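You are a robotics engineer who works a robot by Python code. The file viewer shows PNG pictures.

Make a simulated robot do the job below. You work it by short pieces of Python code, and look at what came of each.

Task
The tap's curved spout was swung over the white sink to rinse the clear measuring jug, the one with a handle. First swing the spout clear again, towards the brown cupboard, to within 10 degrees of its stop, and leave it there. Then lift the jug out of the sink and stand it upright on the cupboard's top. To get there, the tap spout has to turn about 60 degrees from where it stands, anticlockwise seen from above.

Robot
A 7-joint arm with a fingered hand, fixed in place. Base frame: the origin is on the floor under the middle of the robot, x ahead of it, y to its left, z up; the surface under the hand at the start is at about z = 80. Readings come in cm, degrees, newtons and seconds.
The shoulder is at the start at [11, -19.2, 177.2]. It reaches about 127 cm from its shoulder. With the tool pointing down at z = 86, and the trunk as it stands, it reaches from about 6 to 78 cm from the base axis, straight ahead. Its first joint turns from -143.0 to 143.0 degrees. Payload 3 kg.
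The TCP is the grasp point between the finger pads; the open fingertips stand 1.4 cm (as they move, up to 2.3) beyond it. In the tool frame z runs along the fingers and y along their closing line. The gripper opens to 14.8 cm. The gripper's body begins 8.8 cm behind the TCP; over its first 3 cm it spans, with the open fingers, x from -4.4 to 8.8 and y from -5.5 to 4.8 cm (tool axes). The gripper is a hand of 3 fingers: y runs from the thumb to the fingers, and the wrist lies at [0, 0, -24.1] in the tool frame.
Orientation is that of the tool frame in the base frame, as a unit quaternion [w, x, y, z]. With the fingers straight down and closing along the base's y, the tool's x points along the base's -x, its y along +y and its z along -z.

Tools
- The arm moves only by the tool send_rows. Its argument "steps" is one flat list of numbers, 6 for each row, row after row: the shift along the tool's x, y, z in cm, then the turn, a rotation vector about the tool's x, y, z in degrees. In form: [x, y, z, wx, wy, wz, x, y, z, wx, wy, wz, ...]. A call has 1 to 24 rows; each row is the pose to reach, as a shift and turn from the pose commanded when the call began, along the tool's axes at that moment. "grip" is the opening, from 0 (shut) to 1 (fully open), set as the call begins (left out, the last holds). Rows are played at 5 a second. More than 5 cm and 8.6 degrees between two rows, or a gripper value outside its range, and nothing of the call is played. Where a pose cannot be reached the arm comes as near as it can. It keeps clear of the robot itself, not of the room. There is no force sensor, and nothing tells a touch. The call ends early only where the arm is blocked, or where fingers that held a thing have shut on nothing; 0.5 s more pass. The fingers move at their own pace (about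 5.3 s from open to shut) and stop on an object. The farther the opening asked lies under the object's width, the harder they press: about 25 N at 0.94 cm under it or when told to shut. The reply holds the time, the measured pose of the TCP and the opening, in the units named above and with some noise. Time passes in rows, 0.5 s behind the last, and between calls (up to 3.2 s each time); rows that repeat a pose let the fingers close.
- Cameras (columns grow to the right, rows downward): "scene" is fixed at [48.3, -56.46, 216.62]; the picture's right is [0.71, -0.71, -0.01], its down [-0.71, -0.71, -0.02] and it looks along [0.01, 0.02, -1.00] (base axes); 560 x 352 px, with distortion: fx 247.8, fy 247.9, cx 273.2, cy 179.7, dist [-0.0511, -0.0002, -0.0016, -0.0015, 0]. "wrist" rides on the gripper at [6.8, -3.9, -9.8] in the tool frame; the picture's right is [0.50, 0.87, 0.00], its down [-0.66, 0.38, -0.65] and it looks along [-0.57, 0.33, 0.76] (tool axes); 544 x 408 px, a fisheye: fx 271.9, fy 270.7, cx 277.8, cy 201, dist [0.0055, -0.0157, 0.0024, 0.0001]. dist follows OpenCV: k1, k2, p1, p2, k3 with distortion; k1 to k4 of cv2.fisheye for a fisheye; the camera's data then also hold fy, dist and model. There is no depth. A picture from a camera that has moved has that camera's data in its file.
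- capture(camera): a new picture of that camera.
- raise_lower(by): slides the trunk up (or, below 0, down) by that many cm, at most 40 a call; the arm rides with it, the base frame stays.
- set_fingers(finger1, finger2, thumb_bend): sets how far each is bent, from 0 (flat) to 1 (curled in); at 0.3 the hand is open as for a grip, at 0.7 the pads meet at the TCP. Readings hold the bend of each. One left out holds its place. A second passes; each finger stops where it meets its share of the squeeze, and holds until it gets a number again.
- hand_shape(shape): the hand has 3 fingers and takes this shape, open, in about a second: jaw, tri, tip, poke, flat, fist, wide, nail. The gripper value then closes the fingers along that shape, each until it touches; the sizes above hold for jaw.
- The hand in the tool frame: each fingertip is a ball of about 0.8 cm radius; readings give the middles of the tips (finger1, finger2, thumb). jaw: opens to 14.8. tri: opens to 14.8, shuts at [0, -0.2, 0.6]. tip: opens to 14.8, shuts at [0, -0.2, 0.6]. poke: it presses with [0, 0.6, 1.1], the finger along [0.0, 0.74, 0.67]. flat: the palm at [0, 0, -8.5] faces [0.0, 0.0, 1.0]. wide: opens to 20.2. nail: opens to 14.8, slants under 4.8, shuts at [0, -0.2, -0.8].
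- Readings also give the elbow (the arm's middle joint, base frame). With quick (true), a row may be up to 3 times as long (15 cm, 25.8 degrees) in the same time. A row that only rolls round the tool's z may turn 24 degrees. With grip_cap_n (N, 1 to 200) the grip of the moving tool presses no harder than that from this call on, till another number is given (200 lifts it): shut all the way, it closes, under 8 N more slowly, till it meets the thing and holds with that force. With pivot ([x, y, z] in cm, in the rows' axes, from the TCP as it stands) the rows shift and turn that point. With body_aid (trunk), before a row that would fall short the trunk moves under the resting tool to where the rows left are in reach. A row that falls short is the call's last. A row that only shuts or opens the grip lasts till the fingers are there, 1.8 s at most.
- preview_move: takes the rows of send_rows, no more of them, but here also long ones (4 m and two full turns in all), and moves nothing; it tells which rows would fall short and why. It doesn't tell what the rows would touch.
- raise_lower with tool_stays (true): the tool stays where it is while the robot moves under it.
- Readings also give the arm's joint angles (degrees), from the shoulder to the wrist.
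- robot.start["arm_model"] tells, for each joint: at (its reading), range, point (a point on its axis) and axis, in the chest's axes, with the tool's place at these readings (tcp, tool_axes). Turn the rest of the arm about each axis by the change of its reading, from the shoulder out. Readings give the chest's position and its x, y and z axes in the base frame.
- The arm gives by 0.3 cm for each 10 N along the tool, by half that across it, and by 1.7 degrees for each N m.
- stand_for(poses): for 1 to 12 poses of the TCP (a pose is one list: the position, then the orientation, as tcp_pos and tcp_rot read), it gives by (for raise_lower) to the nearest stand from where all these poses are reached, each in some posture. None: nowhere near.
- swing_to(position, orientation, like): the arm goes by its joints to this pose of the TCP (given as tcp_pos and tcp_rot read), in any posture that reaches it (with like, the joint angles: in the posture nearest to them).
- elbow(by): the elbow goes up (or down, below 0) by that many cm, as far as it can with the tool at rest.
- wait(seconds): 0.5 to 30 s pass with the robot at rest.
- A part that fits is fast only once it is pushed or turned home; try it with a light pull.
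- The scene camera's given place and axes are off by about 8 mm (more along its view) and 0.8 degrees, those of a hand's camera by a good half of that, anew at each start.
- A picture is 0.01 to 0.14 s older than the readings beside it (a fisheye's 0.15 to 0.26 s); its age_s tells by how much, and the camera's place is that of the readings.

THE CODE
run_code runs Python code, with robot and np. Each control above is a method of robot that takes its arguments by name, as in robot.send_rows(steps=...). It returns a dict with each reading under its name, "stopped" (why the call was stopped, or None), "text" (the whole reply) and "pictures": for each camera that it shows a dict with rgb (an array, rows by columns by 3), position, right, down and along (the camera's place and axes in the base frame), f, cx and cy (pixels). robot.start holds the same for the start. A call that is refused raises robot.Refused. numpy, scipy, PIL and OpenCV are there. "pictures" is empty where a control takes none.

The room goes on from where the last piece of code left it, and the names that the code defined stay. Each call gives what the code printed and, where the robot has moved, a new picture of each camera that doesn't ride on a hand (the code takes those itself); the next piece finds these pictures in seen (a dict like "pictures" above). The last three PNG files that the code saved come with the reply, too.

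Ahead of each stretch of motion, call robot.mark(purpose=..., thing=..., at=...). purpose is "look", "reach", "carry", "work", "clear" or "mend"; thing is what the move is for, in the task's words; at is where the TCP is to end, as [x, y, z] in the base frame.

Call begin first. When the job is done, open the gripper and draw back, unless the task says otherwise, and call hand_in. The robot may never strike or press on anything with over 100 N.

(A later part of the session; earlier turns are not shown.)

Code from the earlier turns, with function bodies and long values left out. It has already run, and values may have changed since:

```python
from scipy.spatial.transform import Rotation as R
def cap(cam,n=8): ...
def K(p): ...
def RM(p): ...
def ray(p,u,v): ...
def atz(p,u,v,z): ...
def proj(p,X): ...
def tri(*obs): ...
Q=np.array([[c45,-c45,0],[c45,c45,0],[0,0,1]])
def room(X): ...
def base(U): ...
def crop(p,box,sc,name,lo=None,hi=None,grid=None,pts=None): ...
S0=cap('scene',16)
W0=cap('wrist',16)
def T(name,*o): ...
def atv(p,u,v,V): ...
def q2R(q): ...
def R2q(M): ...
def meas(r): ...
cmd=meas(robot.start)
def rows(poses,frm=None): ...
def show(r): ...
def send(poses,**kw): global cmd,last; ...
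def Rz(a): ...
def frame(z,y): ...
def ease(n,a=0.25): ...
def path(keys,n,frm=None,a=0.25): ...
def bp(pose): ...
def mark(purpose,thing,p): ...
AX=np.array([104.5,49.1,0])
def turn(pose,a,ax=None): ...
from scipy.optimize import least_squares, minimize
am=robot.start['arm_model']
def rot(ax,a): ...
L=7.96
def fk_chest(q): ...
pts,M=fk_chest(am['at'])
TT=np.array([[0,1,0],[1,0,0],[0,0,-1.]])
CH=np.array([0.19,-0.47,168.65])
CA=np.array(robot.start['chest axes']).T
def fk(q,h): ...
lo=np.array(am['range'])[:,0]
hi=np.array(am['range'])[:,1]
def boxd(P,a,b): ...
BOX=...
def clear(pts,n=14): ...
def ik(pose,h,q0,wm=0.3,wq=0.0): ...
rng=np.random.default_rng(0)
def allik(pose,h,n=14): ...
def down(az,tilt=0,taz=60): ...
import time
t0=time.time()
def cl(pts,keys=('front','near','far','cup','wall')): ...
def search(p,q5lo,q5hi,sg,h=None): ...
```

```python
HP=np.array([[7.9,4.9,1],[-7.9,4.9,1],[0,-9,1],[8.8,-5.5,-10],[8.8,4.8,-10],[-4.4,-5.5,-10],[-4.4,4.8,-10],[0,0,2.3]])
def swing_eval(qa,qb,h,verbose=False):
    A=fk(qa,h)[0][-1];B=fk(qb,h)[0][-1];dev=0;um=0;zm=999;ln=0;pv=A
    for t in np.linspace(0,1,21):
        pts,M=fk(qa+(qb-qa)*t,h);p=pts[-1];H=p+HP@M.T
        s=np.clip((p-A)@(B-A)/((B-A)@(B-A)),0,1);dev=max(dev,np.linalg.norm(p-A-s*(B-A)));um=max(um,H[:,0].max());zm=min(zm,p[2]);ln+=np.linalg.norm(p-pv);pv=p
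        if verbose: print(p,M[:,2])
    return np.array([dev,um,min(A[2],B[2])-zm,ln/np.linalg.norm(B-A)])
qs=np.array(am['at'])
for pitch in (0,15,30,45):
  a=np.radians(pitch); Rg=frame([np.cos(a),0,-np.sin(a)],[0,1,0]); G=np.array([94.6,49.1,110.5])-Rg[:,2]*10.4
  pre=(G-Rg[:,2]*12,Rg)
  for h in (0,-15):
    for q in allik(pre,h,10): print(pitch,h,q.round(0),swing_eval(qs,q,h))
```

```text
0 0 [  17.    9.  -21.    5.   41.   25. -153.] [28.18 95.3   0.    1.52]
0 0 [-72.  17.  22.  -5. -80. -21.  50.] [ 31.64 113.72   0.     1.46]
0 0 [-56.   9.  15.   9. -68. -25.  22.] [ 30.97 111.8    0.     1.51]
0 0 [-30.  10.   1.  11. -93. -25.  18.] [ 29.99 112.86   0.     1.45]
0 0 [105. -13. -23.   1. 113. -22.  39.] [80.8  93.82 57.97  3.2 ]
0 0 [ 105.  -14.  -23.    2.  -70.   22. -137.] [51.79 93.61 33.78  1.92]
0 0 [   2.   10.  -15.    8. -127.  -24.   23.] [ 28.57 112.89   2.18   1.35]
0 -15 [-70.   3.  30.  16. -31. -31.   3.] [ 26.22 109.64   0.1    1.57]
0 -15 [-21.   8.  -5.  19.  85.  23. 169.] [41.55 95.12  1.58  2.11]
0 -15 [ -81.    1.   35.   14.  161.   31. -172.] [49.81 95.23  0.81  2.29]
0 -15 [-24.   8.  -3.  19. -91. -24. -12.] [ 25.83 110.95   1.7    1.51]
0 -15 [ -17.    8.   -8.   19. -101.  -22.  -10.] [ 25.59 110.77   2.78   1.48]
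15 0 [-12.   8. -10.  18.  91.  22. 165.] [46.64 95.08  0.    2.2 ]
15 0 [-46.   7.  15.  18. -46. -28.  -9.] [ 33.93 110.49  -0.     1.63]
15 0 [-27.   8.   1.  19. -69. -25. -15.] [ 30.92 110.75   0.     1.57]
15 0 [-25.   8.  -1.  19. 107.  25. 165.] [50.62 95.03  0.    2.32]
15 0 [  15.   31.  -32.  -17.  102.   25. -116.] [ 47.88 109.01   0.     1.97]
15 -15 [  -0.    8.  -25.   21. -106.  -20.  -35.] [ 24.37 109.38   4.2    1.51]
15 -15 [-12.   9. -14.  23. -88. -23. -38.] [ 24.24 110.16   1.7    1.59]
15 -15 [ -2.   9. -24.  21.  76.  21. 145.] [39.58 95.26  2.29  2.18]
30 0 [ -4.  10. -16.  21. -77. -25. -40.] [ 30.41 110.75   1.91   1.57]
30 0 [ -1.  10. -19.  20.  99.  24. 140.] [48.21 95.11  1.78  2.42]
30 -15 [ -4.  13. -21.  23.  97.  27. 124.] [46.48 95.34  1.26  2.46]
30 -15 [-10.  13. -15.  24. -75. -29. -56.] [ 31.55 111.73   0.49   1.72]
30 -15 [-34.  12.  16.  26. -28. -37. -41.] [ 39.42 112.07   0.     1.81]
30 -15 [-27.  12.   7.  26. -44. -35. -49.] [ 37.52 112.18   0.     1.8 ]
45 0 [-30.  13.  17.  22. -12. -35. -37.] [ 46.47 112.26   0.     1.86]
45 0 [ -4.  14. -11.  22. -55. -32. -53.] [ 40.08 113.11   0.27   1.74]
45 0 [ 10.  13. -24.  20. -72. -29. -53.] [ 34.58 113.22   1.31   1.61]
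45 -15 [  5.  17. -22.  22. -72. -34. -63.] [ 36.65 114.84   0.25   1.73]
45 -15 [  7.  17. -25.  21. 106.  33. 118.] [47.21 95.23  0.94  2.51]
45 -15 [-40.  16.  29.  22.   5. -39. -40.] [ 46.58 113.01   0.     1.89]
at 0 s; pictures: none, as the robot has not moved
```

```python
def aim(az,pitch,roll=0):
    a=np.radians(pitch); return Rz(az)@frame([np.cos(a),0,-np.sin(a)],[0,1,0])@rot('z',roll)
def err6(q,h,pose):
    pts,M=fk(q,h); return np.r_[(pose[0]-pts[-1])/100,R.from_matrix(pose[1]@M.T).as_rotvec()*0.3]
def dls(q,h,poses,k0=0.0):
    out=[];q=q.copy()
    for ps in poses:
        for it in range(4):
            e=err6(q,h,ps); J=np.array([(e-err6(q+np.eye(7)[i]*.01,h,ps))/np.radians(.01) for i in range(7)]).T
            free=np.ones(7)
            for _ in range(3):
                Jf=J*free; Jp=Jf.T@np.linalg.inv(Jf@Jf.T+1e-4*np.eye(6))
                x=(q-(lo+hi)/2)/((hi-lo)/2)
                d=np.degrees(Jp@e)-(np.eye(7)-Jp@Jf)@(k0*x*free)
                bad=((q+d>hi+.5)&(d>0))|((q+d<lo-.5)&(d<0))
                if not bad.any(): break
                free[bad]=0
            q=q+np.clip(d,-10,10)
        out.append(np.r_[q,np.linalg.norm(err6(q,h,ps))*100])
    return np.array(out)
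import io,contextlib
def qpath(*a,**k):
    with contextlib.redirect_stdout(io.StringIO()): return path(*a,**k)
for pitch in (30,40):
  Rg=aim(0,pitch); G=np.array([94.6,49.1,110.5])-Rg[:,2]*10.4; pre=(G-Rg[:,2]*9,Rg)
  for mp,maz in ((45,0),(30,0),(30,20),(20,10),(20,25),(10,10),(40,25)):
    mid=(np.array([80,18,122.]),aim(maz,mp,-10))
    pp=qpath([mid,pre],16,a=0.01)+[(G,Rg)]+[turn((G,Rg),a) for a in range(10,71,10)]
    o=dls(qs,0,pp)
    print(pitch,mp,maz,o[8].round(0),o[16].round(0),o[-1].round(0),robot.preview_move(steps=rows(pp))['text'].split('\n')[0][:130])
```

```text
30 45 0 [  13.    4.   36.   35. -136.   33.  150.    0.] [ -56.    7.   35.   13. -164.   23.  160.    6.] [  14.   14.   16.   12. -102.   22.   21.    0.] would fall short: row 15, 16, 17, 18 (row 15: joint 3, 5 at its end (1 is at the shoulder); short by 2.6 cm and 2.0 degrees; anoth
30 30 0 [   9.    0.   36.   35. -158.   31.  155.    0.] [ -60.    6.   36.   12. -164.   22.  161.    5.] [  14.   14.   16.   12. -102.   22.   21.    0.] would fall short: row 8, 14, 15, 16, 17, 18 (row 8: joint 3, 4 at its end (1 is at the shoulder); short by 4.6 cm and 8.0 degrees;
30 30 20 [  24.    0.   36.   36. -147.   23.  135.    0.] [ -61.    6.   36.   12. -164.   22.  162.    5.] [  14.   14.   16.   12. -102.   22.   21.    0.] would fall short: row 15, 16, 17, 18 (row 15: joint 3, 5 at its end (1 is at the shoulder); short by 5.0 cm and 5.0 degrees; anoth
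30 20 10 [  23.   -0.   36.   36. -154.   24.  140.    5.] [ -56.    7.   36.   13. -154.   24.  160.   11.] [  14.   14.   16.   12. -102.   22.   21.    0.] would fall short: row 9, 10, 11, 12, 13, 14, 15, 16, 17, 18 (row 9: joint 3, 4, 5 at its end (1 is at the shoulder); short by 1.8 
30 20 25 [  24.   -2.   30.   34. -160.   18.  127.    0.] [ -41.    9.   30.   16. -160.   25.  147.   11.] [  14.   14.   16.   12. -102.   22.   21.    0.] would fall short: row 10, 11, 12, 13, 14, 15, 16, 17, 18 (row 10: joint 3, 5 at its end (1 is at the shoulder); short by 1.3 cm an
30 10 10 [  34.   -0.   35.   35. -144.   18.  125.   10.] [ -43.    9.   35.   15. -144.   25.  145.   15.] [  14.   14.   16.   12. -102.   22.   21.    0.] would fall short: row 9, 10, 11, 12, 13, 14, 15, 16, 17, 18 (row 9: joint 3, 4, 5 at its end (1 is at the shoulder); short by 4.5 
30 40 25 [  26.    3.   36.   35. -128.   24.  124.    0.] [ -59.    7.   36.   12. -163.   22.  160.    6.] [  14.   14.   16.   12. -102.   22.   21.    0.] would fall short: row 15, 16, 17, 18 (row 15: joint 3, 5 at its end (1 is at the shoulder); short by 1.4 cm and 3.0 degrees; anoth
40 45 0 [  13.    4.   36.   35. -135.   33.  150.    0.] [ -53.   10.   34.   12. -163.   24.  151.    4.] [   7.   15.   19.   12. -112.   24.   30.    0.] would fall short: row 16, 17, 18 (row 16: joint 3, 5 at its end (1 is at the shoulder); short by 1.3 cm and 1.0 degrees; another p
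40 30 0 [  10.    0.   36.   36. -158.   31.  155.    0.] [ -61.   10.   36.    9. -164.   22.  151.    3.] [   7.   15.   19.   12. -112.   24.   30.    0.] would fall short: row 7, 8, 9, 16, 17, 18 (row 7: joint 3, 4 at its end (1 is at the shoulder); short by 1.7 cm and 3.0 degrees; a
40 30 20 [  24.    0.   36.   36. -147.   23.  135.    0.] [ -60.   10.   36.   10. -164.   22.  151.    3.] [   7.   15.   19.   12. -112.   24.   30.    0.] would fall short: row 16, 17, 18 (row 16: joint 3, 5 at its end (1 is at the shoulder); short by 1.3 cm and 1.0 degrees; another p
40 20 10 [  23.   -0.   36.   36. -155.   24.  140.    5.] [ -60.   10.   36.   10. -164.   22.  151.    3.] [   7.   15.   19.   12. -112.   24.   30.    0.] would fall short: row 7, 8, 9, 10, 11, 16, 17, 18 (row 7: joint 3, 4 at its end (1 is at the shoulder); short by 2.5 cm and 4.0 de
40 20 25 [  25.   -2.   30.   34. -160.   18.  126.    0.] [ -39.   10.   30.   16. -160.   26.  147.    7.] [   7.   15.   19.   12. -112.   24.   31.    0.] would fall short: row 10, 11, 12, 16, 17, 18 (row 10: joint 3, 5 at its end (1 is at the shoulder); short by 1.2 cm and 1.0 degree
40 10 10 [  35.   -0.   35.   36. -144.   18.  125.    9.] [ -60.   10.   36.   10. -164.   22.  151.    3.] [   7.   15.   19.   12. -112.   24.   30.    0.] would fall short: row 9, 10, 11, 12, 13, 14, 16, 17, 18 (row 9: joint 3, 4, 5 at its end (1 is at the shoulder); short by 4.5 cm a
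40 40 25 [  26.    3.   36.   35. -128.   24.  124.    0.] [ -53.   10.   35.   12. -161.   24.  151.    4.] [   7.   15.   19.   12. -112.   24.   31.    0.] would fall short: row 16, 17, 18 (row 16: joint 3, 5 at its end (1 is at the shoulder); short by 1.1 cm and 1.0 degrees; another p
at 0 s; pictures: scene
```

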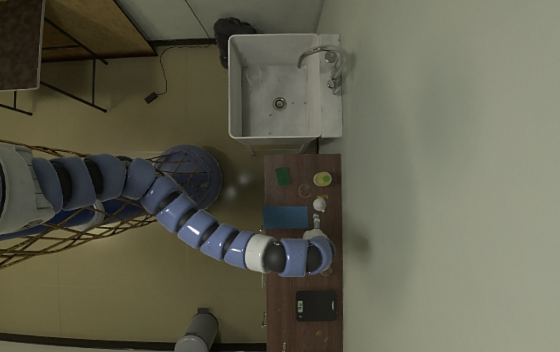

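```python
def spout_pose(arch,phi):
    M=aim(0,arch); G=np.array([94.6,49.1,110.5])-M[:,2]*10.0
    M=M@rot('x',-phi); return (G-M[:,2]*0.3,M)
for arch,phi in ((45,15),(45,20),(40,20),(45,25)):
    g=spout_pose(arch,phi); pre=(g[0]-g[1][:,2]*10,g[1]); print(arch,phi,g[1][:,2])
    e=turn(g,70); post=(e[0]-e[1][:,2]*8,e[1])
    pp=qpath([pre],8,a=0.01)+[g]+[turn(g,a) for a in range(14,71,14)]+[post]
    o=dls(qs,0,pp); print(o[[3,7,8,11,13,14]].round(0), cl(fk(o[14,:7],0)[0]))
    for tilt,taz,az in ((12,95,150),(15,95,150),(15,110,150),(18,100,150)):
        J=(np.array([60.3,65.5,101]),down(az,tilt,taz))
        p2=qpath([J],8,frm=post,a=0.01); o2=dls(o[-1,:7],0,p2+[J])
        print('   ',tilt,taz,o2[-1].round(0),cl(fk(o2[-1,:7],-40)[0]),robot.preview_move(steps=rows(pp+p2))['text'].split('\n')[0][:150])
```

```text
45 15 [ 0.68  0.26 -0.68]
[[  21.    8.   34.   29. -108.   33.  112.    0.]
 [ -29.    8.   32.   24. -153.   30.  155.    0.]
 [ -39.   10.   30.   15. -159.   22.  145.    0.]
 [  -2.   11.   24.   18. -116.   23.   73.    0.]
 [  23.   23.    8.    5. -127.   28.   17.    0.]
 [  23.   21.   12.    9. -122.   32.   24.    0.]] [55.83 45.09 74.69 49.81  5.19]
    12 95 [ -28.   20.   10.    5. -163.   25.   83.    0.] [ 4.89 12.52  8.94 31.61 43.46] every row is in reach
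    15 95 [ -27.   19.   10.    7. -160.   25.   84.    0.] [ 3.9   9.28  9.86 29.07 43.36] every row is in reach
    15 110 [ -25.   21.    9.    4. -159.   24.   80.    0.] [ 6.02 12.1   9.59 30.34 41.77] every row is in reach
    18 100 [ -25.   18.    9.    8. -156.   25.   83.    0.] [ 2.92  7.38 10.7  27.21 42.61] every row is in reach
45 20 [ 0.66  0.34 -0.66]
[[  22.    8.   34.   28. -105.   32.  109.    0.]
 [ -24.    7.   32.   25. -149.   28.  155.    0.]
 [ -35.    9.   30.   17. -155.   21.  144.    0.]
 [   2.   12.   21.   17. -113.   24.   67.    0.]
 [  34.   25.    2.    2. -132.   28.   12.    2.]
 [  36.   25.    3.    4. -130.   31.   17.    0.]] [61.56 44.64 74.61 49.32  2.46]
    12 95 [ -25.   20.    8.    6. -164.   25.   84.    0.] [ 4.89 11.57  8.94 30.77 43.46] would fall short: row 14 (row 14: the arm can't take that pose from this posture; short by 0.4 cm and 1.0 degrees; another posture of the arm reaches 
    15 95 [ -24.   18.    8.    8. -162.   26.   85.    0.] [ 3.51  8.57  9.86 28.48 43.36] would fall short: row 14 (row 14: the arm can't take that pose from this posture; short by 0.4 cm and 1.0 degrees; another posture of the arm reaches 
    15 110 [ -16.   20.    3.    6. -164.   25.   83.    0.] [ 5.14 10.14  9.59 28.53 41.77] would fall short: row 14 (row 14: the arm can't take that pose from this posture; short by 0.4 cm and 1.0 degrees; another posture of the arm reaches 
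    18 100 [ -16.   18.    3.    9. -164.   26.   85.    0.] [ 2.18  6.17 10.7  26.24 42.61] would fall short: row 14 (row 14: the arm can't take that pose from this posture; short by 0.4 cm and 1.0 degrees; another posture of the arm reaches 
40 20 [ 0.72  0.34 -0.6 ]
[[  25.    7.   33.   30. -107.   32.  110.    0.]
 [ -25.    6.   31.   26. -156.   27.  158.    0.]
 [ -37.    8.   30.   17. -161.   20.  149.    0.]
 [   3.   11.   21.   17. -110.   22.   64.    0.]
 [  34.   24.    2.    2. -127.   28.    9.    2.]
 [  36.   23.    4.    5. -125.   31.   13.    0.]] [59.47 42.69 74.77 47.06  3.27]
    12 95 [ -26.   20.    8.    6. -164.   25.   84.    0.] [ 4.89 11.64  8.94 30.84 43.46] every row is in reach
    15 95 [ -22.   18.    6.    8. -164.   26.   85.    0.] [ 3.33  8.22  9.86 28.18 43.36] every row is in reach
    15 110 [ -20.   20.    5.    6. -162.   25.   82.    0.] [ 5.34 10.64  9.59 29.07 41.77] every row is in reach
    18 100 [ -19.   18.    5.    9. -161.   26.   84.    0.] [ 2.38  6.5  10.7  26.51 42.61] every row is in reach
45 25 [ 0.64  0.42 -0.64]
[[  23.    8.   34.   28. -103.   32.  106.    0.]
 [ -19.    6.   32.   26. -145.   25.  154.    0.]
 [ -31.    9.   29.   17. -150.   20.  141.    0.]
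 [   6.   13.   19.   16. -111.   25.   60.    0.]
 [  32.   19.    3.    6. -134.   34.   26.   26.]
 [  36.   28.    3.   -1. -133.   30.    9.    3.]] [66.38 44.94 75.13 49.54  2.21]
    12 95 [ -15.   30.    3.  -11. -159.   12.   69.    3.] [ 5.48 24.43 11.34 37.01 43.12] would fall short: row 14, 15 (row 14: the arm can't take that pose from this posture; short by 1.7 cm and 6.0 degrees; another posture of the arm reac
    15 95 [ -29.   27.   11.   -7. -162.   15.   71.    0.] [ 5.19 22.93  9.86 37.74 43.36] would fall short: row 14, 15 (row 14: the arm can't take that pose from this posture; short by 1.7 cm and 6.0 degrees; another posture of the arm reac
    15 110 [ -13.   29.    2.  -11. -153.   12.   64.    3.] [ 6.27 23.53 11.96 35.67 42.02] would fall short: row 14, 15 (row 14: the arm can't take that pose from this posture; short by 1.7 cm and 6.0 degrees; another posture of the arm reac
    18 100 [ -18.   29.    4.   -9. -158.   13.   68.    0.] [ 5.97 23.83 10.7  36.71 42.61] would fall short: row 14, 15 (row 14: the arm can't take that pose from this posture; short by 1.7 cm and 6.0 degrees; another posture of the arm reac
at 0 s; pictures: scene
```

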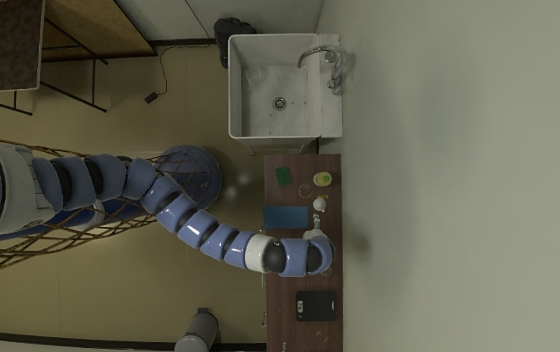

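```python
g=spout_pose(45,15); pre=(g[0]-g[1][:,2]*9,g[1])
pp=path([pre],22)
pv=robot.preview_move(steps=rows(pp+[g]))['text']; print(pv)
if pv.startswith('every'):
    mark('reach','tap spout',g[0])
    r=send(pp,grip=0.62)
    W1=cap('wrist',8); S1=cap('scene',8)
    def spout_pts(a=0,ax=None):
        ax=AX if ax is None else ax
        P=[[0,0,z] for z in np.arange(85,110.5,2)]+[[-9.9+9.9*np.cos(t),0,110.5+10*np.sin(t)] for t in np.linspace(0,np.pi,17)]+[[-19.8,0,z] for z in (108.5,106.5,104.5)]
        return np.array(P)@Rz(a).T+ax
    crop(W1,(0,0,544,408),2,'a.png',grid=50,pts=proj(W1,spout_pts()@Q))
    crop(S1,(220,20,360,150),7,'b.png',grid=10)
```

```text
max step 4.0231649190184795 3.3555713809241587
every row is in reach
fingertips at the last pose, as now bent (base frame): [[95.5, -20.4, 113.4], [102.5, -27.5, 123.5], [92.2, -33.9, 116.2]]
t 5.1 stop None room [ 81.3   46.38 124.22] err(tool) [-0.29 -0.27 -0.2 ] [ 0.05 -0.19  0.2 ] gap 9.1 bend [0.45, 0.45, 0.45]
  tips [[4.65, 2.73, 0.56], [-4.69, 2.74, 0.54], [0.05, -5.32, 0.63]] q [-27.5, 8.2, 29.8, 24.1, -156.3, 29.6, 153.3] elbow [ 53.1   15.56 136.09] trunk [-89.0, 0.0]
at 5 s; pictures: scene, a.png, b.png
```

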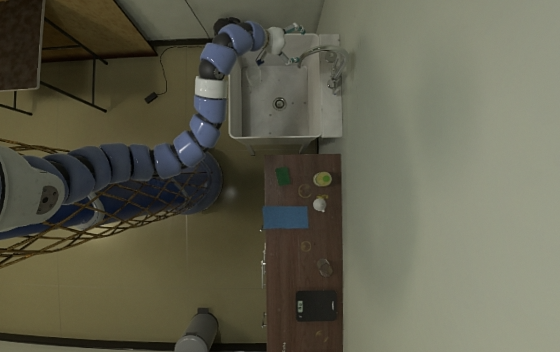

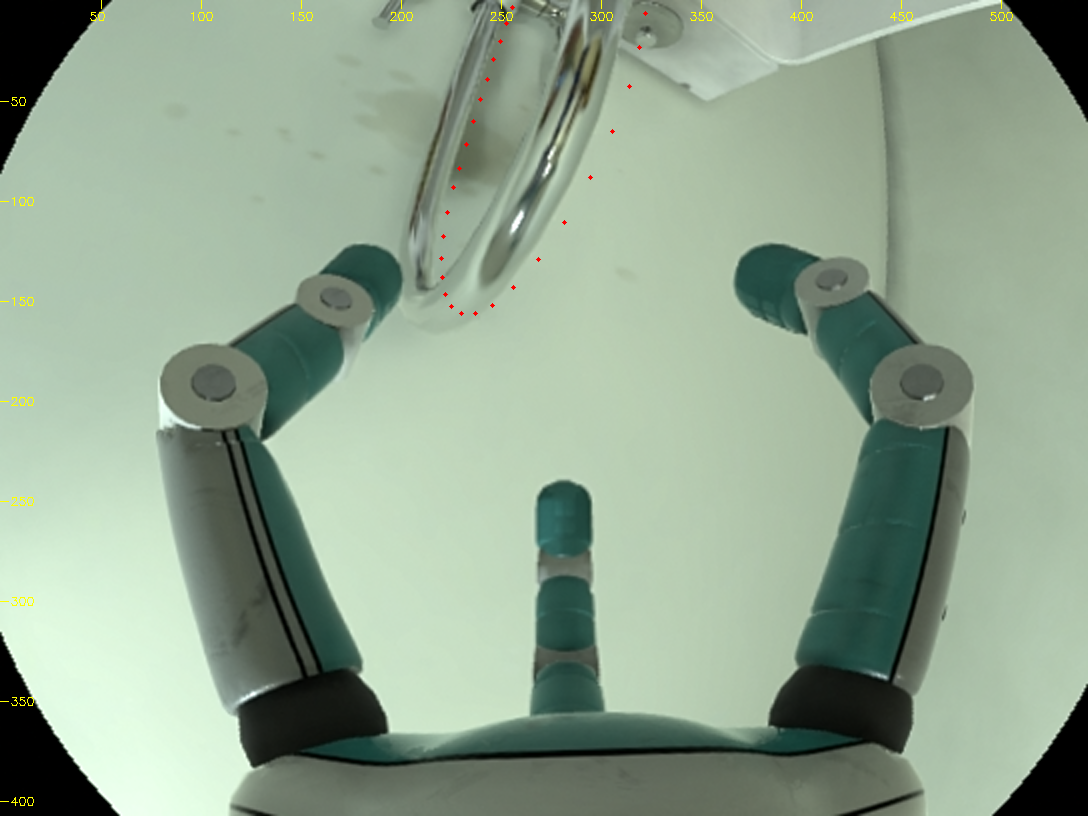

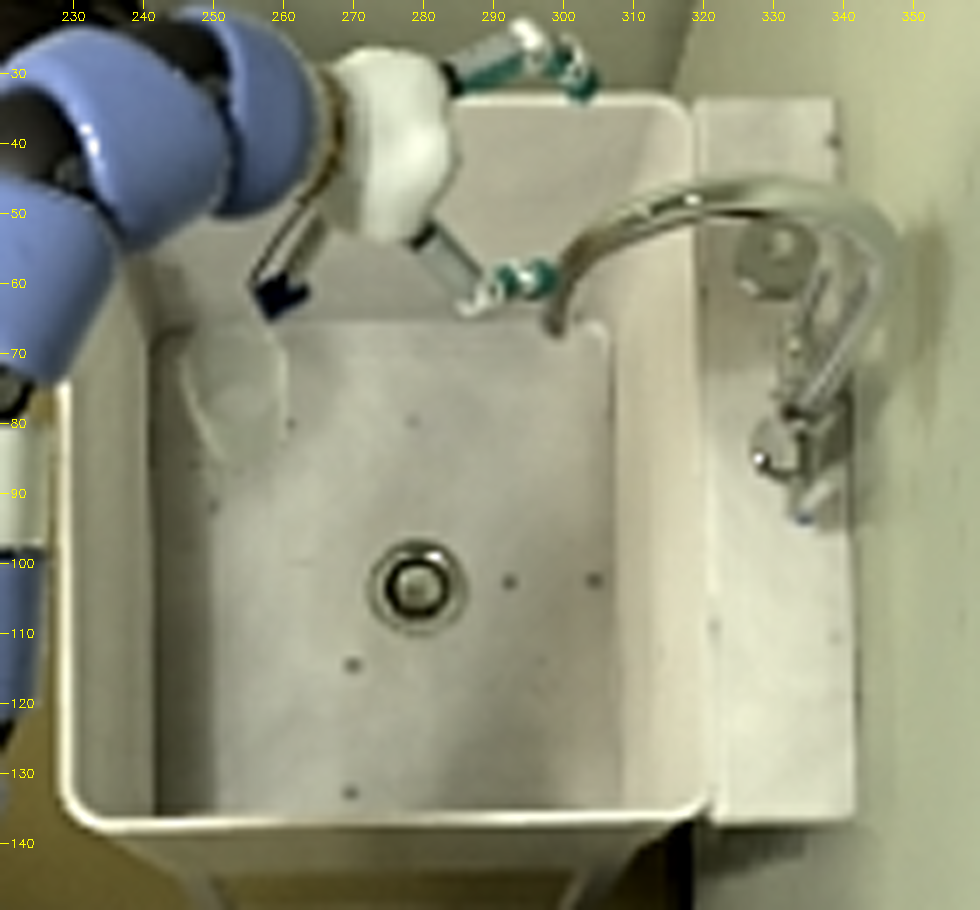

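```python
def now(n=10):
    rs=[robot.capture(camera='scene') for i in range(n)]
    ms=[meas(r) for r in rs]
    return (np.mean([m[0] for m in ms],0),R.from_matrix([m[1] for m in ms]).mean().as_matrix()),np.mean([r['fingertips'] for r in rs],0),np.std([m[0] for m in ms],0),rs[-1]
m1,tips1,sd,r=now(); print(m1[0],cmd[0],sd,r['clock'])
tp=m1[0]+tips1@m1[1].T
print(proj(S1,tp@Q),proj(W1,tp@Q))
crop(S1,(280,15,315,70),18,'a.png',grid=5,pts=proj(S1,tp@Q))
m0=meas(robot.start); tp0=m0[0]+np.array(robot.start['fingertips'])@m0[1].T
crop(S0,(300,195,335,240),18,'b.png',grid=5,pts=proj(S0,tp0@Q)); print(proj(S0,tp0@Q),proj(W0,tp0@Q))
crop(W1,(160,0,420,280),4,'c.png',grid=10,pts=proj(W1,tp@Q))
```

```text
Traceback (most recent call last):
  File "code13", line 6, in <module>
    m1,tips1,sd,r=now(); print(m1[0],cmd[0],sd,r['clock'])
                  ~~~^^
  File "code13", line 4, in now
    ms=[meas(r) for r in rs]
        ~~~~^^^
  File "code5", line 7, in meas
    def meas(r): return room(r['tcp_pos']),Q@q2R(r['tcp_rot'])
                             ~^^^^^^^^^^^
KeyError: 'tcp_pos'
at 5 s; pictures: none, as the robot has not moved
```

```python
for i in range(3):
    c=robot.capture(camera='wrist'); print(c.keys(),c['pictures']['wrist']['position'],c['pictures']['wrist']['along']*100)
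m1=meas(last); tips1=np.array(last['fingertips'])
tp=m1[0]+tips1@m1[1].T
print(proj(S1,tp@Q),proj(W1,tp@Q))
crop(S1,(280,15,315,70),18,'a.png',grid=5,pts=proj(S1,tp@Q))
m0=meas(robot.start); tp0=m0[0]+np.array(robot.start['fingertips'])@m0[1].T
crop(S0,(300,195,335,240),18,'b.png',grid=5,pts=proj(S0,tp0@Q)); print(proj(S0,tp0@Q),proj(W0,tp0@Q))
crop(W1,(160,0,420,280),4,'c.png',grid=10,pts=proj(W1,tp@Q))
for W,m in ((W0,m0),(W1,m1)): print(m[1].T@(room(W['position'])-m[0]),100*m[1].T@Q@RM(W))
```

```text
dict_keys(['stopped', 'text', 'taken', 'pictures']) [ 78.44 -21.51 125.26] [ 96.76 -24.68  -5.29]
dict_keys(['stopped', 'text', 'taken', 'pictures']) [ 78.44 -21.51 125.26] [ 96.76 -24.68  -5.29]
dict_keys(['stopped', 'text', 'taken', 'pictures']) [ 78.44 -21.51 125.26] [ 96.76 -24.68  -5.29]
[[285.01  46.42]
 [303.45  36.64]
 [297.52  63.32]] [[384.08 137.07]
 [276.89 255.87]
 [170.96 135.38]]
[[287.73 240.24]
 [313.02 214.75]
 [322.29 249.29]] [[436.05 110.36]
 [279.69 275.3 ]
 [123.15 110.97]]
[ 6.77 -3.98 -9.96] [[ 49.92 -65.5  -56.73]
 [ 86.66  37.73  32.67]
 [  0.   -65.47  75.59]]
[ 6.73 -3.81 -9.57] [[ 50.1  -65.46 -56.61]
 [ 86.54  37.86  32.82]
 [ -0.05 -65.44  75.62]]
at 5 s; pictures: a.png, b.png, c.png
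```

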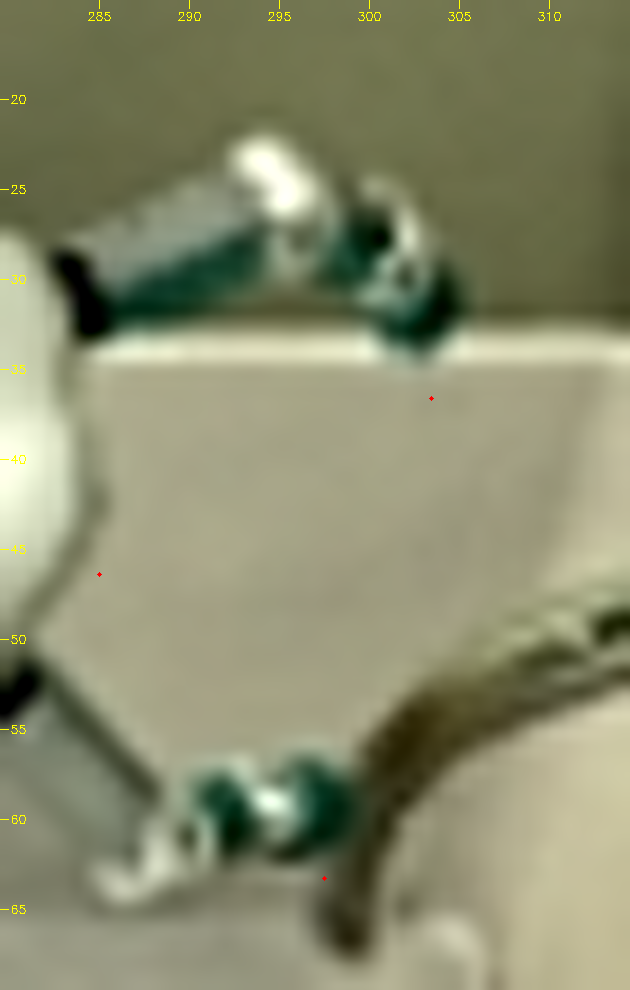

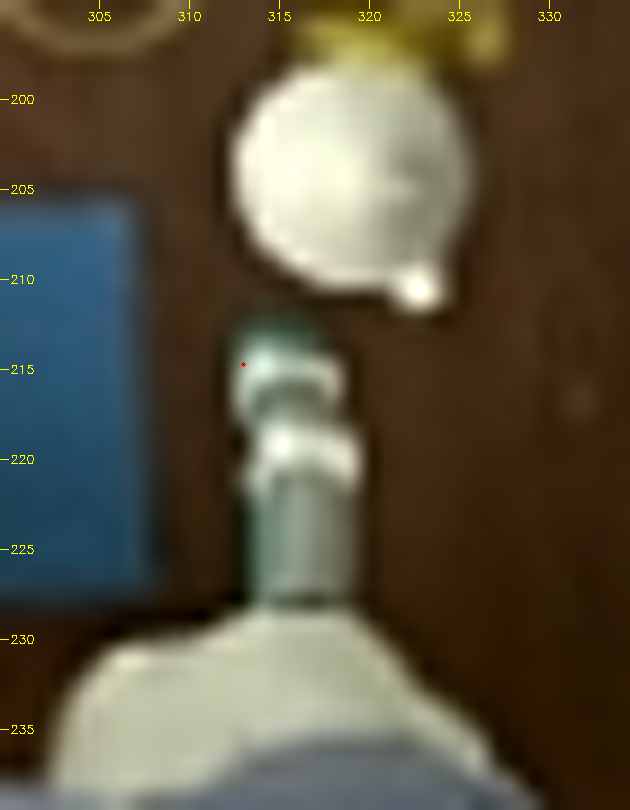

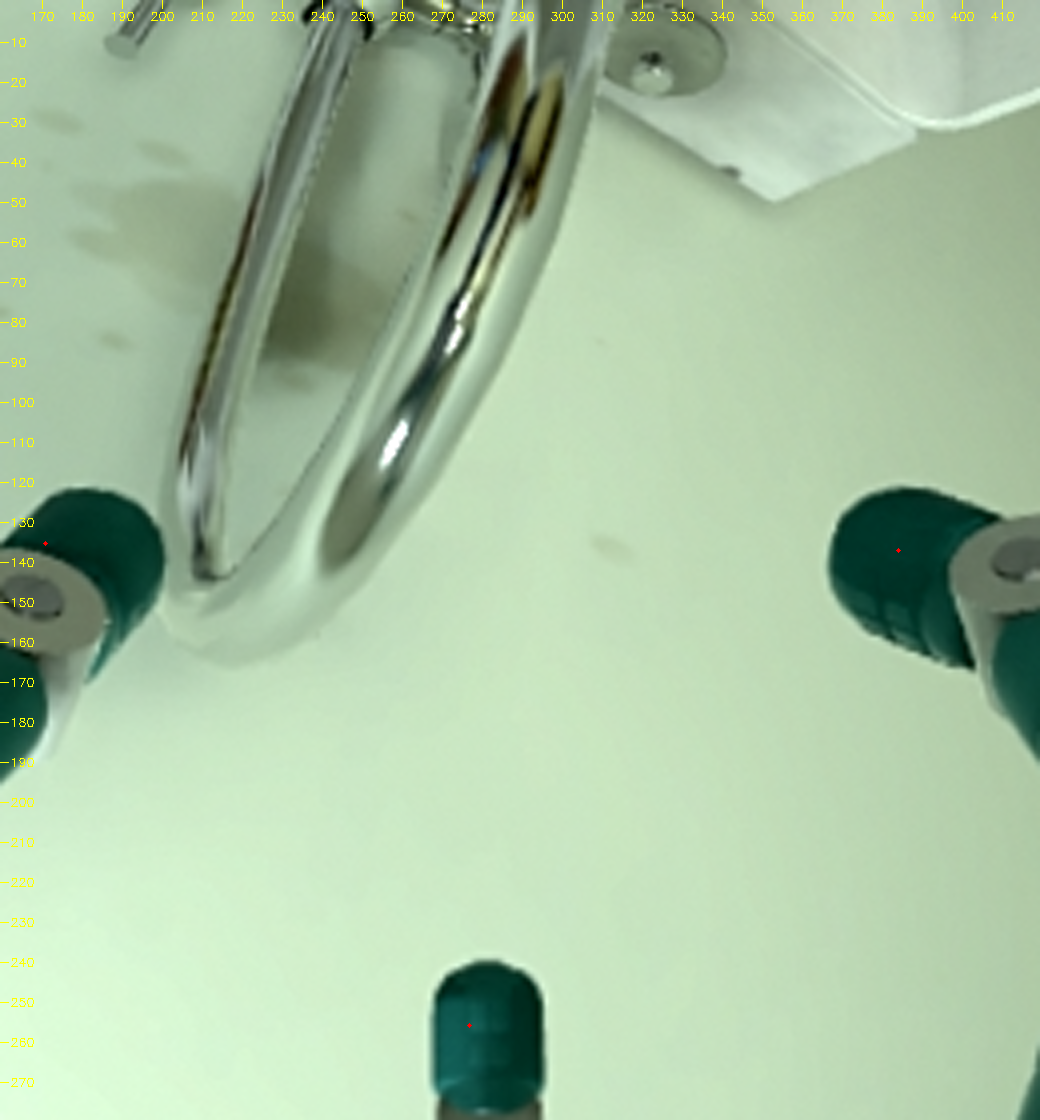

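```python
CT=np.array([6.8,-3.92,-9.8]); CR=np.array([[.5,-.6547,-.567],[.866,.378,.3274],[0,-.6547,.756]]); CR=R.from_matrix(CR).as_matrix()
def toolof(W):
    M=R.from_matrix(Q@RM(W)@CR.T).as_matrix(); return room(W['position'])-M@CT,M
print(toolof(W0)[0],m0[0],toolof(W1)[0],m1[0],cmd[0])
def adj(p,c):
    p=dict(p); x=c[6:12] if p['model']=='fisheye' else c[:6]
    M=R.from_matrix(RM(p)).as_matrix(); p['position']=np.array(p['position'])+M@x[:3]; M=M@R.from_rotvec(np.radians(x[3:])).as_matrix()
    p['right'],p['down'],p['along']=M.T; return p
def pr(p,U): return proj(p,np.atleast_2d(U)@Q)
def tipsat(r,z=0.6): return np.array([[.866*r,.5*r,z],[-.866*r,.5*r,z],[0,-r,z]])
def inw(W,T): p,M=toolof(W); return p+T@M.T
t0_=inw(W0,tipsat(8.2)); t1_=inw(W1,tipsat(5.38))
PIC=dict(S=S0,W0=W0,W1=W1)
known=[('W1',t1_[0],(385,139.5),2),('W1',t1_[1],(281.5,253.3),2),('W1',t1_[2],(182.5,139.5),2),('W0',t0_[0],(434,118),2),('W0',t0_[1],(281.3,277),2),('W0',t0_[2],(131.5,116.5),2),('S',t1_[2],(296.8,59.2),.5),('S',t1_[1],(302.6,31.8),.5),('S',t0_[1],(314.8,214.3),.6)]
corr=dict(deckfb=[('W1',353,49.7),('S',338.5,33.7)],dspot=[('W1',342,42.5),('S',338.7,39.7)],deckff=[('W1',388.5,33),('S',318.8,33.9),('W0',313,327)],knob=[('W1',322,19),('S',331.3,54)],
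 cupf=[('S',264,154.5),('W0',391.5,186.5)],cupb=[('S',340.5,153.5),('W0',229.5,218)],cap=[('S',326,178.2),('W0',251.5,226)],decknb=[('S',341.5,136.7),('W0',241,254)],spot=[('S',261,80),('W0',376,239.3)],spot2=[('S',278.8,79.7),('W0',350.7,244.7)],cloth=[('S',307.3,205.7),('W0',269,97)])
E1=np.array([(235.5,12),(224,44),(214.5,75),(207,98),(203,115),(248.5,10),(238,42),(227,76),(220,102),(216,125),(286,5),(279.5,30),(269,60),(257,85),(247,104),(233,126),(222,140),(313,5),(307,32),(299,60),(286,86),(271,112),(255,136),(238,157),(217,165)])
ES=np.array([(299.5,61),(301.5,56),(305,53),(310,50.8),(315,49),(320,48),(325,47.5),(330,47.5),(335,48.3),(340,50.3),(344,54),(345,58),(343,64),(339,71),(335,77),(331,84)])
def spc(s,a=0):
    u0,v0,az,Rr,zc,zo,rt=s
    t=np.linspace(0,np.pi,40)
    P=np.vstack([[0,0,80],np.c_[-Rr+Rr*np.cos(t),0*t,zc+Rr*np.sin(t)],[-2*Rr,0,zo]])
    return P@Rz(az+a).T+[u0,v0,0]
def raydist(p,uv,P):
    o,d=ray(p,*uv);o=room(o);d=room(d);A=P-o;A=A-np.outer(A@d,d);B=A[1:]-A[:-1]
    t=np.clip(-(A[:-1]*B).sum(1)/(B*B).sum(1),0,1); return np.linalg.norm(A[:-1]+B*t[:,None],axis=1).min()
def res(x):
    c=x[:12];s=x[12:19];A={k:adj(v,c) for k,v in PIC.items()}
    r=[c[:3]/[.6,.6,1],c[3:6]/.6,c[6:9]/.35,c[9:12]/.35]
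    for k,X,uv,sg in known: r.append((pr(A[k],X)[0]-uv)/sg)
    for n,ob in corr.items():
        X,_=tri(*[(A[k],u,v) for k,u,v in ob])
        for k,u,v in ob: r.append((proj(A[k],X)[0]-(u,v))/(0.5 if k=='S' else 1))
    P=spc(s)
    r.append([(raydist(A['W1'],e,P)-s[6])/.08 for e in E1]); r.append([raydist(A['S'],e,P)/.25 for e in ES])
    r.append((pr(A['W0'],P[-1])[0]-(348,350.5))/1); r.append((pr(A['S'],P[-1])[0]-(298.7,65.8))/1)
    return np.concatenate(r)
sol=least_squares(res,np.r_[np.zeros(12),104.5,47.7,0,9.9,110.5,104.5,1.0],diff_step=None,x_scale=1.0,jac='3-point')
C=sol.x[:12];SP=sol.x[12:19]; print(C,SP,sol.cost,len(sol.fun)); print(np.sqrt(np.diag(np.linalg.inv(sol.jac.T@sol.jac))))
print(sol.fun)
for n,ob in corr.items(): print(n,room(tri(*[(adj(PIC[k],C),u,v) for k,u,v in ob])[0]))
crop(W1,(160,0,420,280),3,'c.png',grid=10,pts=pr(adj(W1,C),spc(SP)))
crop(S0,(290,35,355,105),12,'b.png',grid=5,pts=pr(adj(S0,C),spc(SP)))
```

```text
[ 87.   -25.35 119.02] [ 86.93 -25.33 118.86] [ 81.48  46.55 124.12] [ 81.3   46.38 124.22] [ 81.18  46.69 123.92]
[ 0.2  -0.03  1.89 -0.22 -0.16  0.91 -0.32 -0.12 -0.55 -0.22  0.13  0.13] [104.45  47.21   0.57   9.68 111.06 105.99   0.94] 19.060028423220583 121
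[0.41 0.39 0.34 0.2  0.23 0.16 0.07 0.07 0.09 0.25 0.2  0.15 0.22 0.1
 0.37 0.11 0.15 0.43 0.02]
[ 0.34 -0.05  1.89 -0.37 -0.26  1.51 -0.91 -0.34 -1.58 -0.61  0.36  0.38
 -0.52  0.31  0.38 -0.74  0.02  0.16  0.59 -0.03  0.24 -0.6  -0.9   0.31
  0.11  0.17 -0.3   0.16  0.2  -0.41 -0.12 -0.1  -0.03 -0.14 -0.07 -0.06
 -0.01 -0.08  0.72 -0.54  0.57  0.27 -0.    0.28  0.23  0.24  0.    0.26
  0.16 -0.07  0.17 -0.09 -0.3  -0.07 -0.32  0.04 -0.34 -0.06 -0.48  0.08
 -0.17 -0.03 -0.17  0.03 -0.08  0.02 -0.06  0.02 -0.09  0.02 -0.06  0.02
 -0.25  0.01 -0.34  0.11  0.43 -0.24 -1.67 -0.76 -0.67 -1.44 -0.21 -0.63
  0.04  0.    1.26  0.52 -0.38 -0.08 -0.02  0.6   0.78  0.55  0.36  1.4
  0.17 -0.64 -0.73  1.    0.34  0.14  0.61  0.7   0.12  0.26  0.15  0.1
  0.11  0.12  0.63  1.21  0.42  1.26  1.03  0.17  0.52  1.49 -0.14 -0.2
  0.14]
deckfb [108.95  74.31  86.01]
dspot [108.9   70.86  86.15]
deckff [98.65 74.56 85.35]
knob [104.12  61.66  88.43]
cupf [67.9  10.75 79.9 ]
cupb [109.68  10.7   79.47]
cap [97.68 -3.11 98.07]
decknb [108.93  18.83  85.29]
spot [65.33 63.16 54.02]
spot2 [77.06 63.08 54.13]
cloth [ 90.88 -17.49  80.12]
at 5 s; pictures: c.png, b.png
```

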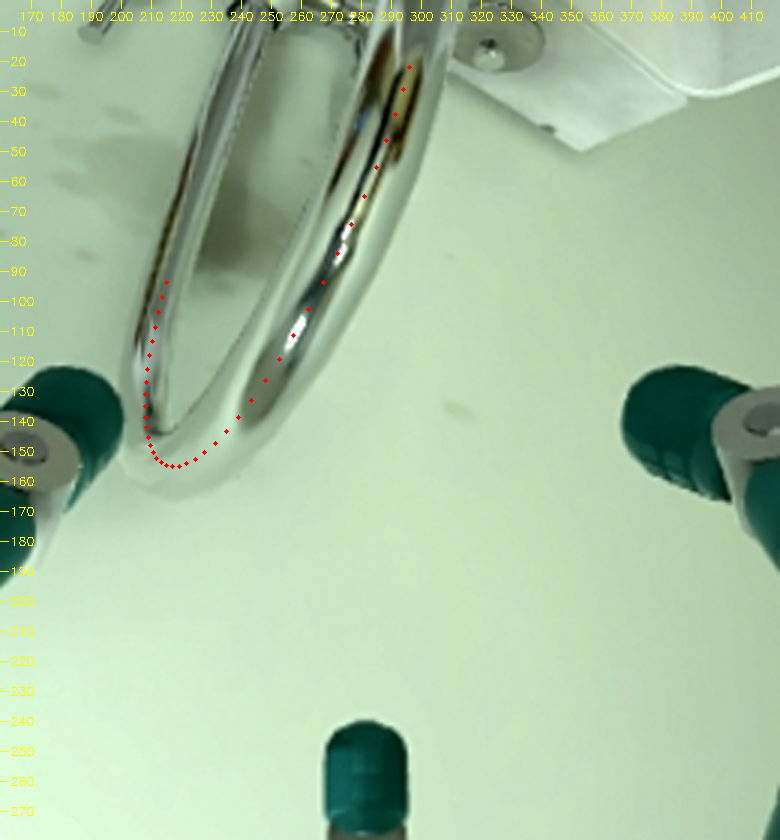

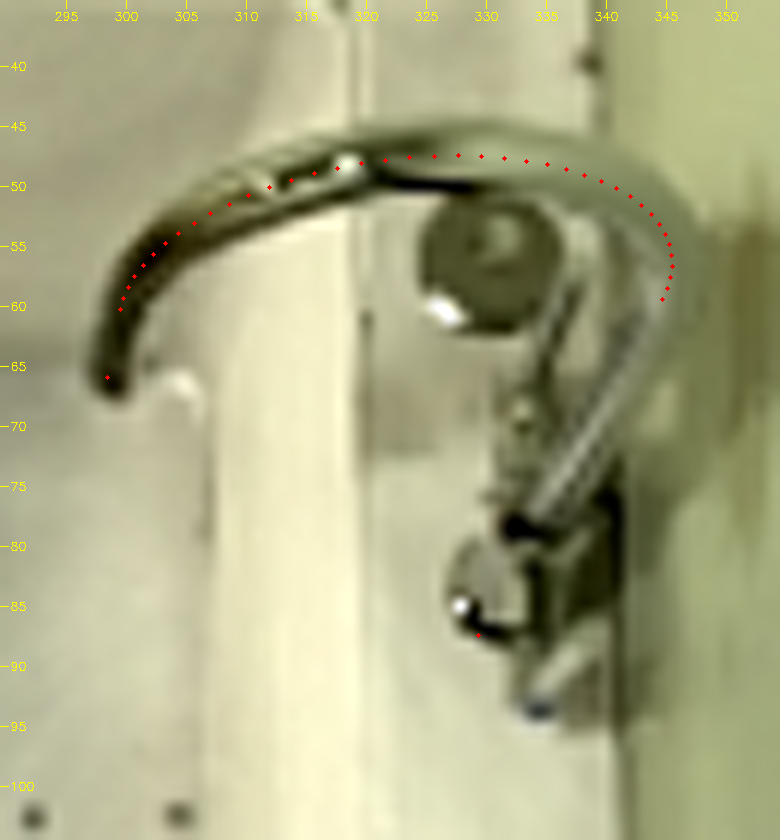

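```python
tw=toolof(W1); cmd=((tw[0]*2+m1[0])/3,R.from_matrix([tw[1],m1[1],cmd[1]]).mean().as_matrix())
AX=np.array([SP[0],SP[1],0])
M=aim(SP[2],45); cen=AX+Rz(SP[2])@np.array([-SP[3],0,SP[4]]); G=cen-M[:,2]*SP[3]
M=M@rot('x',-15); g=(G-M@np.array([0,-0.5,0.2]),M); print(G,g[0])
mid=(g[0]-M[:,2]*4,M)
pp=path([mid,g],8,a=0.4)
pv=robot.preview_move(steps=rows(pp+[turn(g,a) for a in range(5,76,5)]))['text']; print(pv)
if 'row 8' not in pv:
    r=send(pp,grip=0.36)
    W2=cap('wrist',8); print(toolof(W2)[0],cmd[0])
    crop(W2,(0,0,544,408),2,'a.png',grid=50,pts=pr(adj(W2,C),spc(SP)))
```

```text
[ 87.93  47.05 117.91] [ 87.69  47.48 118.13]
max step 1.5423777956162101 0.224866850138035
would fall short: row 23 (row 23: the arm can't take that pose from this posture; short by 0.5 cm and 2.0 degrees; the last pose is in reach with the trunk moved by -5.0 cm; with body_aid the robot looks for a place from which the rows are in reach)
fingertips at the last pose, as now bent (base frame): [[88.2, -47.7, 115.0], [93.9, -44.3, 121.7], [96.2, -51.9, 116.9]]
t 8.0 stop None room [ 87.28  47.72 118.15] err(tool) [ 0.28  0.32 -0.23] [ 0.12 -0.19  0.07] gap 5.31 bend [0.56, 0.56, 0.55]
  tips [[2.8, 1.7, 0.68], [-2.88, 1.71, 0.55], [0.04, -3.38, 0.49]] q [-35.9, 9.4, 30.0, 17.1, -157.9, 23.2, 146.1] elbow [ 52.81  18.23 134.66] trunk [-89.0, 0.0]
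[ 87.4   47.6  118.22] [ 87.69  47.48 118.13]
at 8 s; pictures: scene, a.png
```

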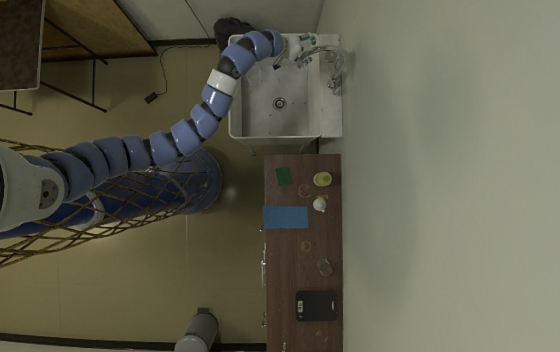

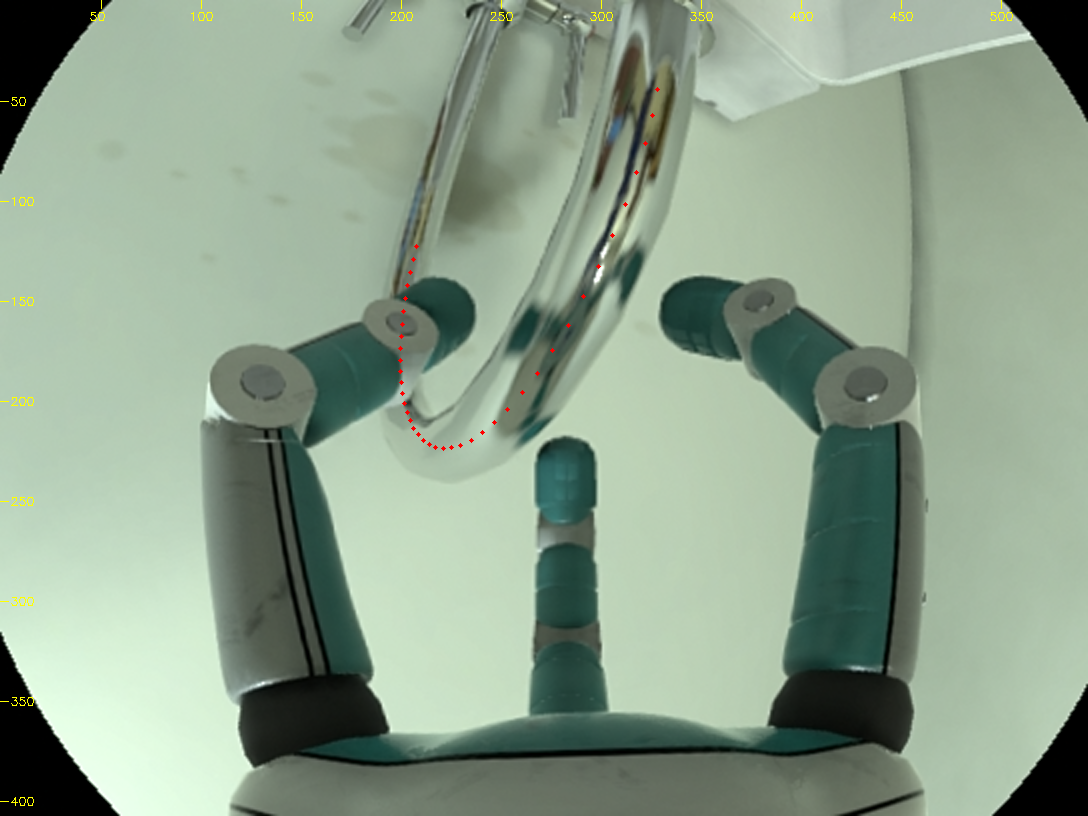

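```python
g2=(g[0]+g[1]@np.array([0,-0.1,0.25]),g[1])
r=send([g2]*5,grip=0,grip_cap_n=15)
W3=cap('wrist',8); print(toolof(W3)[0],cmd[0])
crop(W3,(0,0,544,408),2,'a.png',grid=50,pts=pr(adj(W3,C),spc(SP)))
```

```text
t 9.8 stop None room [ 87.55  47.48 117.94] err(tool) [ 0.24  0.1  -0.22] [ 0.1  -0.05  0.21] gap 2.64 bend [0.69, 0.68, 0.62]
  tips [[1.06, 0.98, 0.32], [-1.03, 1.02, 0.29], [0.03, -2.29, 0.54]] q [-36.0, 9.5, 29.9, 16.9, -158.0, 23.0, 145.8] elbow [ 53.12  18.29 134.28] trunk [-89.0, 0.0]
[ 87.7   47.52 117.91] [ 87.88  47.45 117.94]
at 10 s; pictures: scene, a.png
```

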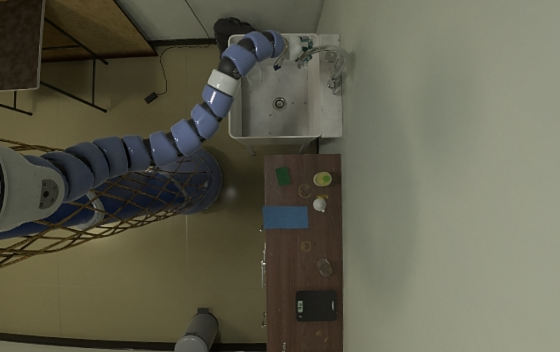

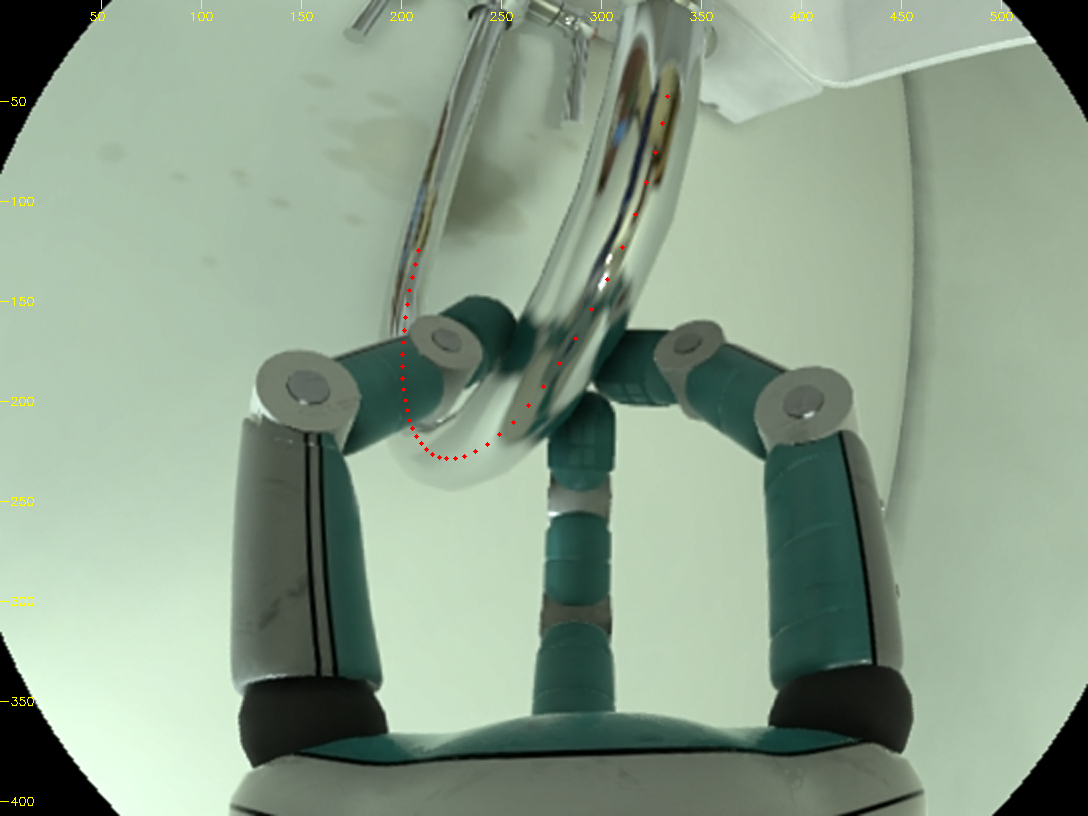

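```python
cmd=(np.array([87.75,47.49,117.93]),cmd[1]); g3=cmd
mark('work','tap spout',turn(g3,60)[0])
r=send([turn(g3,54*s) for s in ease(18,0.35)])
W4=cap('wrist',8); S4=cap('scene',8); t=toolof(W4); print(t[0],cmd[0],np.degrees(R.from_matrix(cmd[1].T@t[1]).as_rotvec()))
crop(W4,(0,0,544,408),2,'a.png',grid=50,pts=pr(adj(W4,C),spc(SP,54)))
crop(S4,(270,30,380,140),9,'b.png',grid=10,pts=pr(adj(S4,C),spc(SP,54)))
```

```text
t 13.9 stop None room [ 94.21  33.69 118.08] err(tool) [ 0.08  0.13 -0.26] [0.29 0.01 0.16] gap 2.63 bend [0.68, 0.68, 0.61]
  tips [[1.1, 0.77, 0.3], [-1.11, 0.87, 0.33], [-0.04, -2.34, 0.6]] q [4.0, 14.0, 21.7, 14.3, -109.6, 26.2, 49.2] elbow [ 64.94   2.42 134.92] trunk [-89.0, 0.0]
[ 94.26  33.57 117.95] [ 94.41  33.87 117.93] [0.23 0.19 0.14]
at 14 s; pictures: scene, a.png, b.png
```

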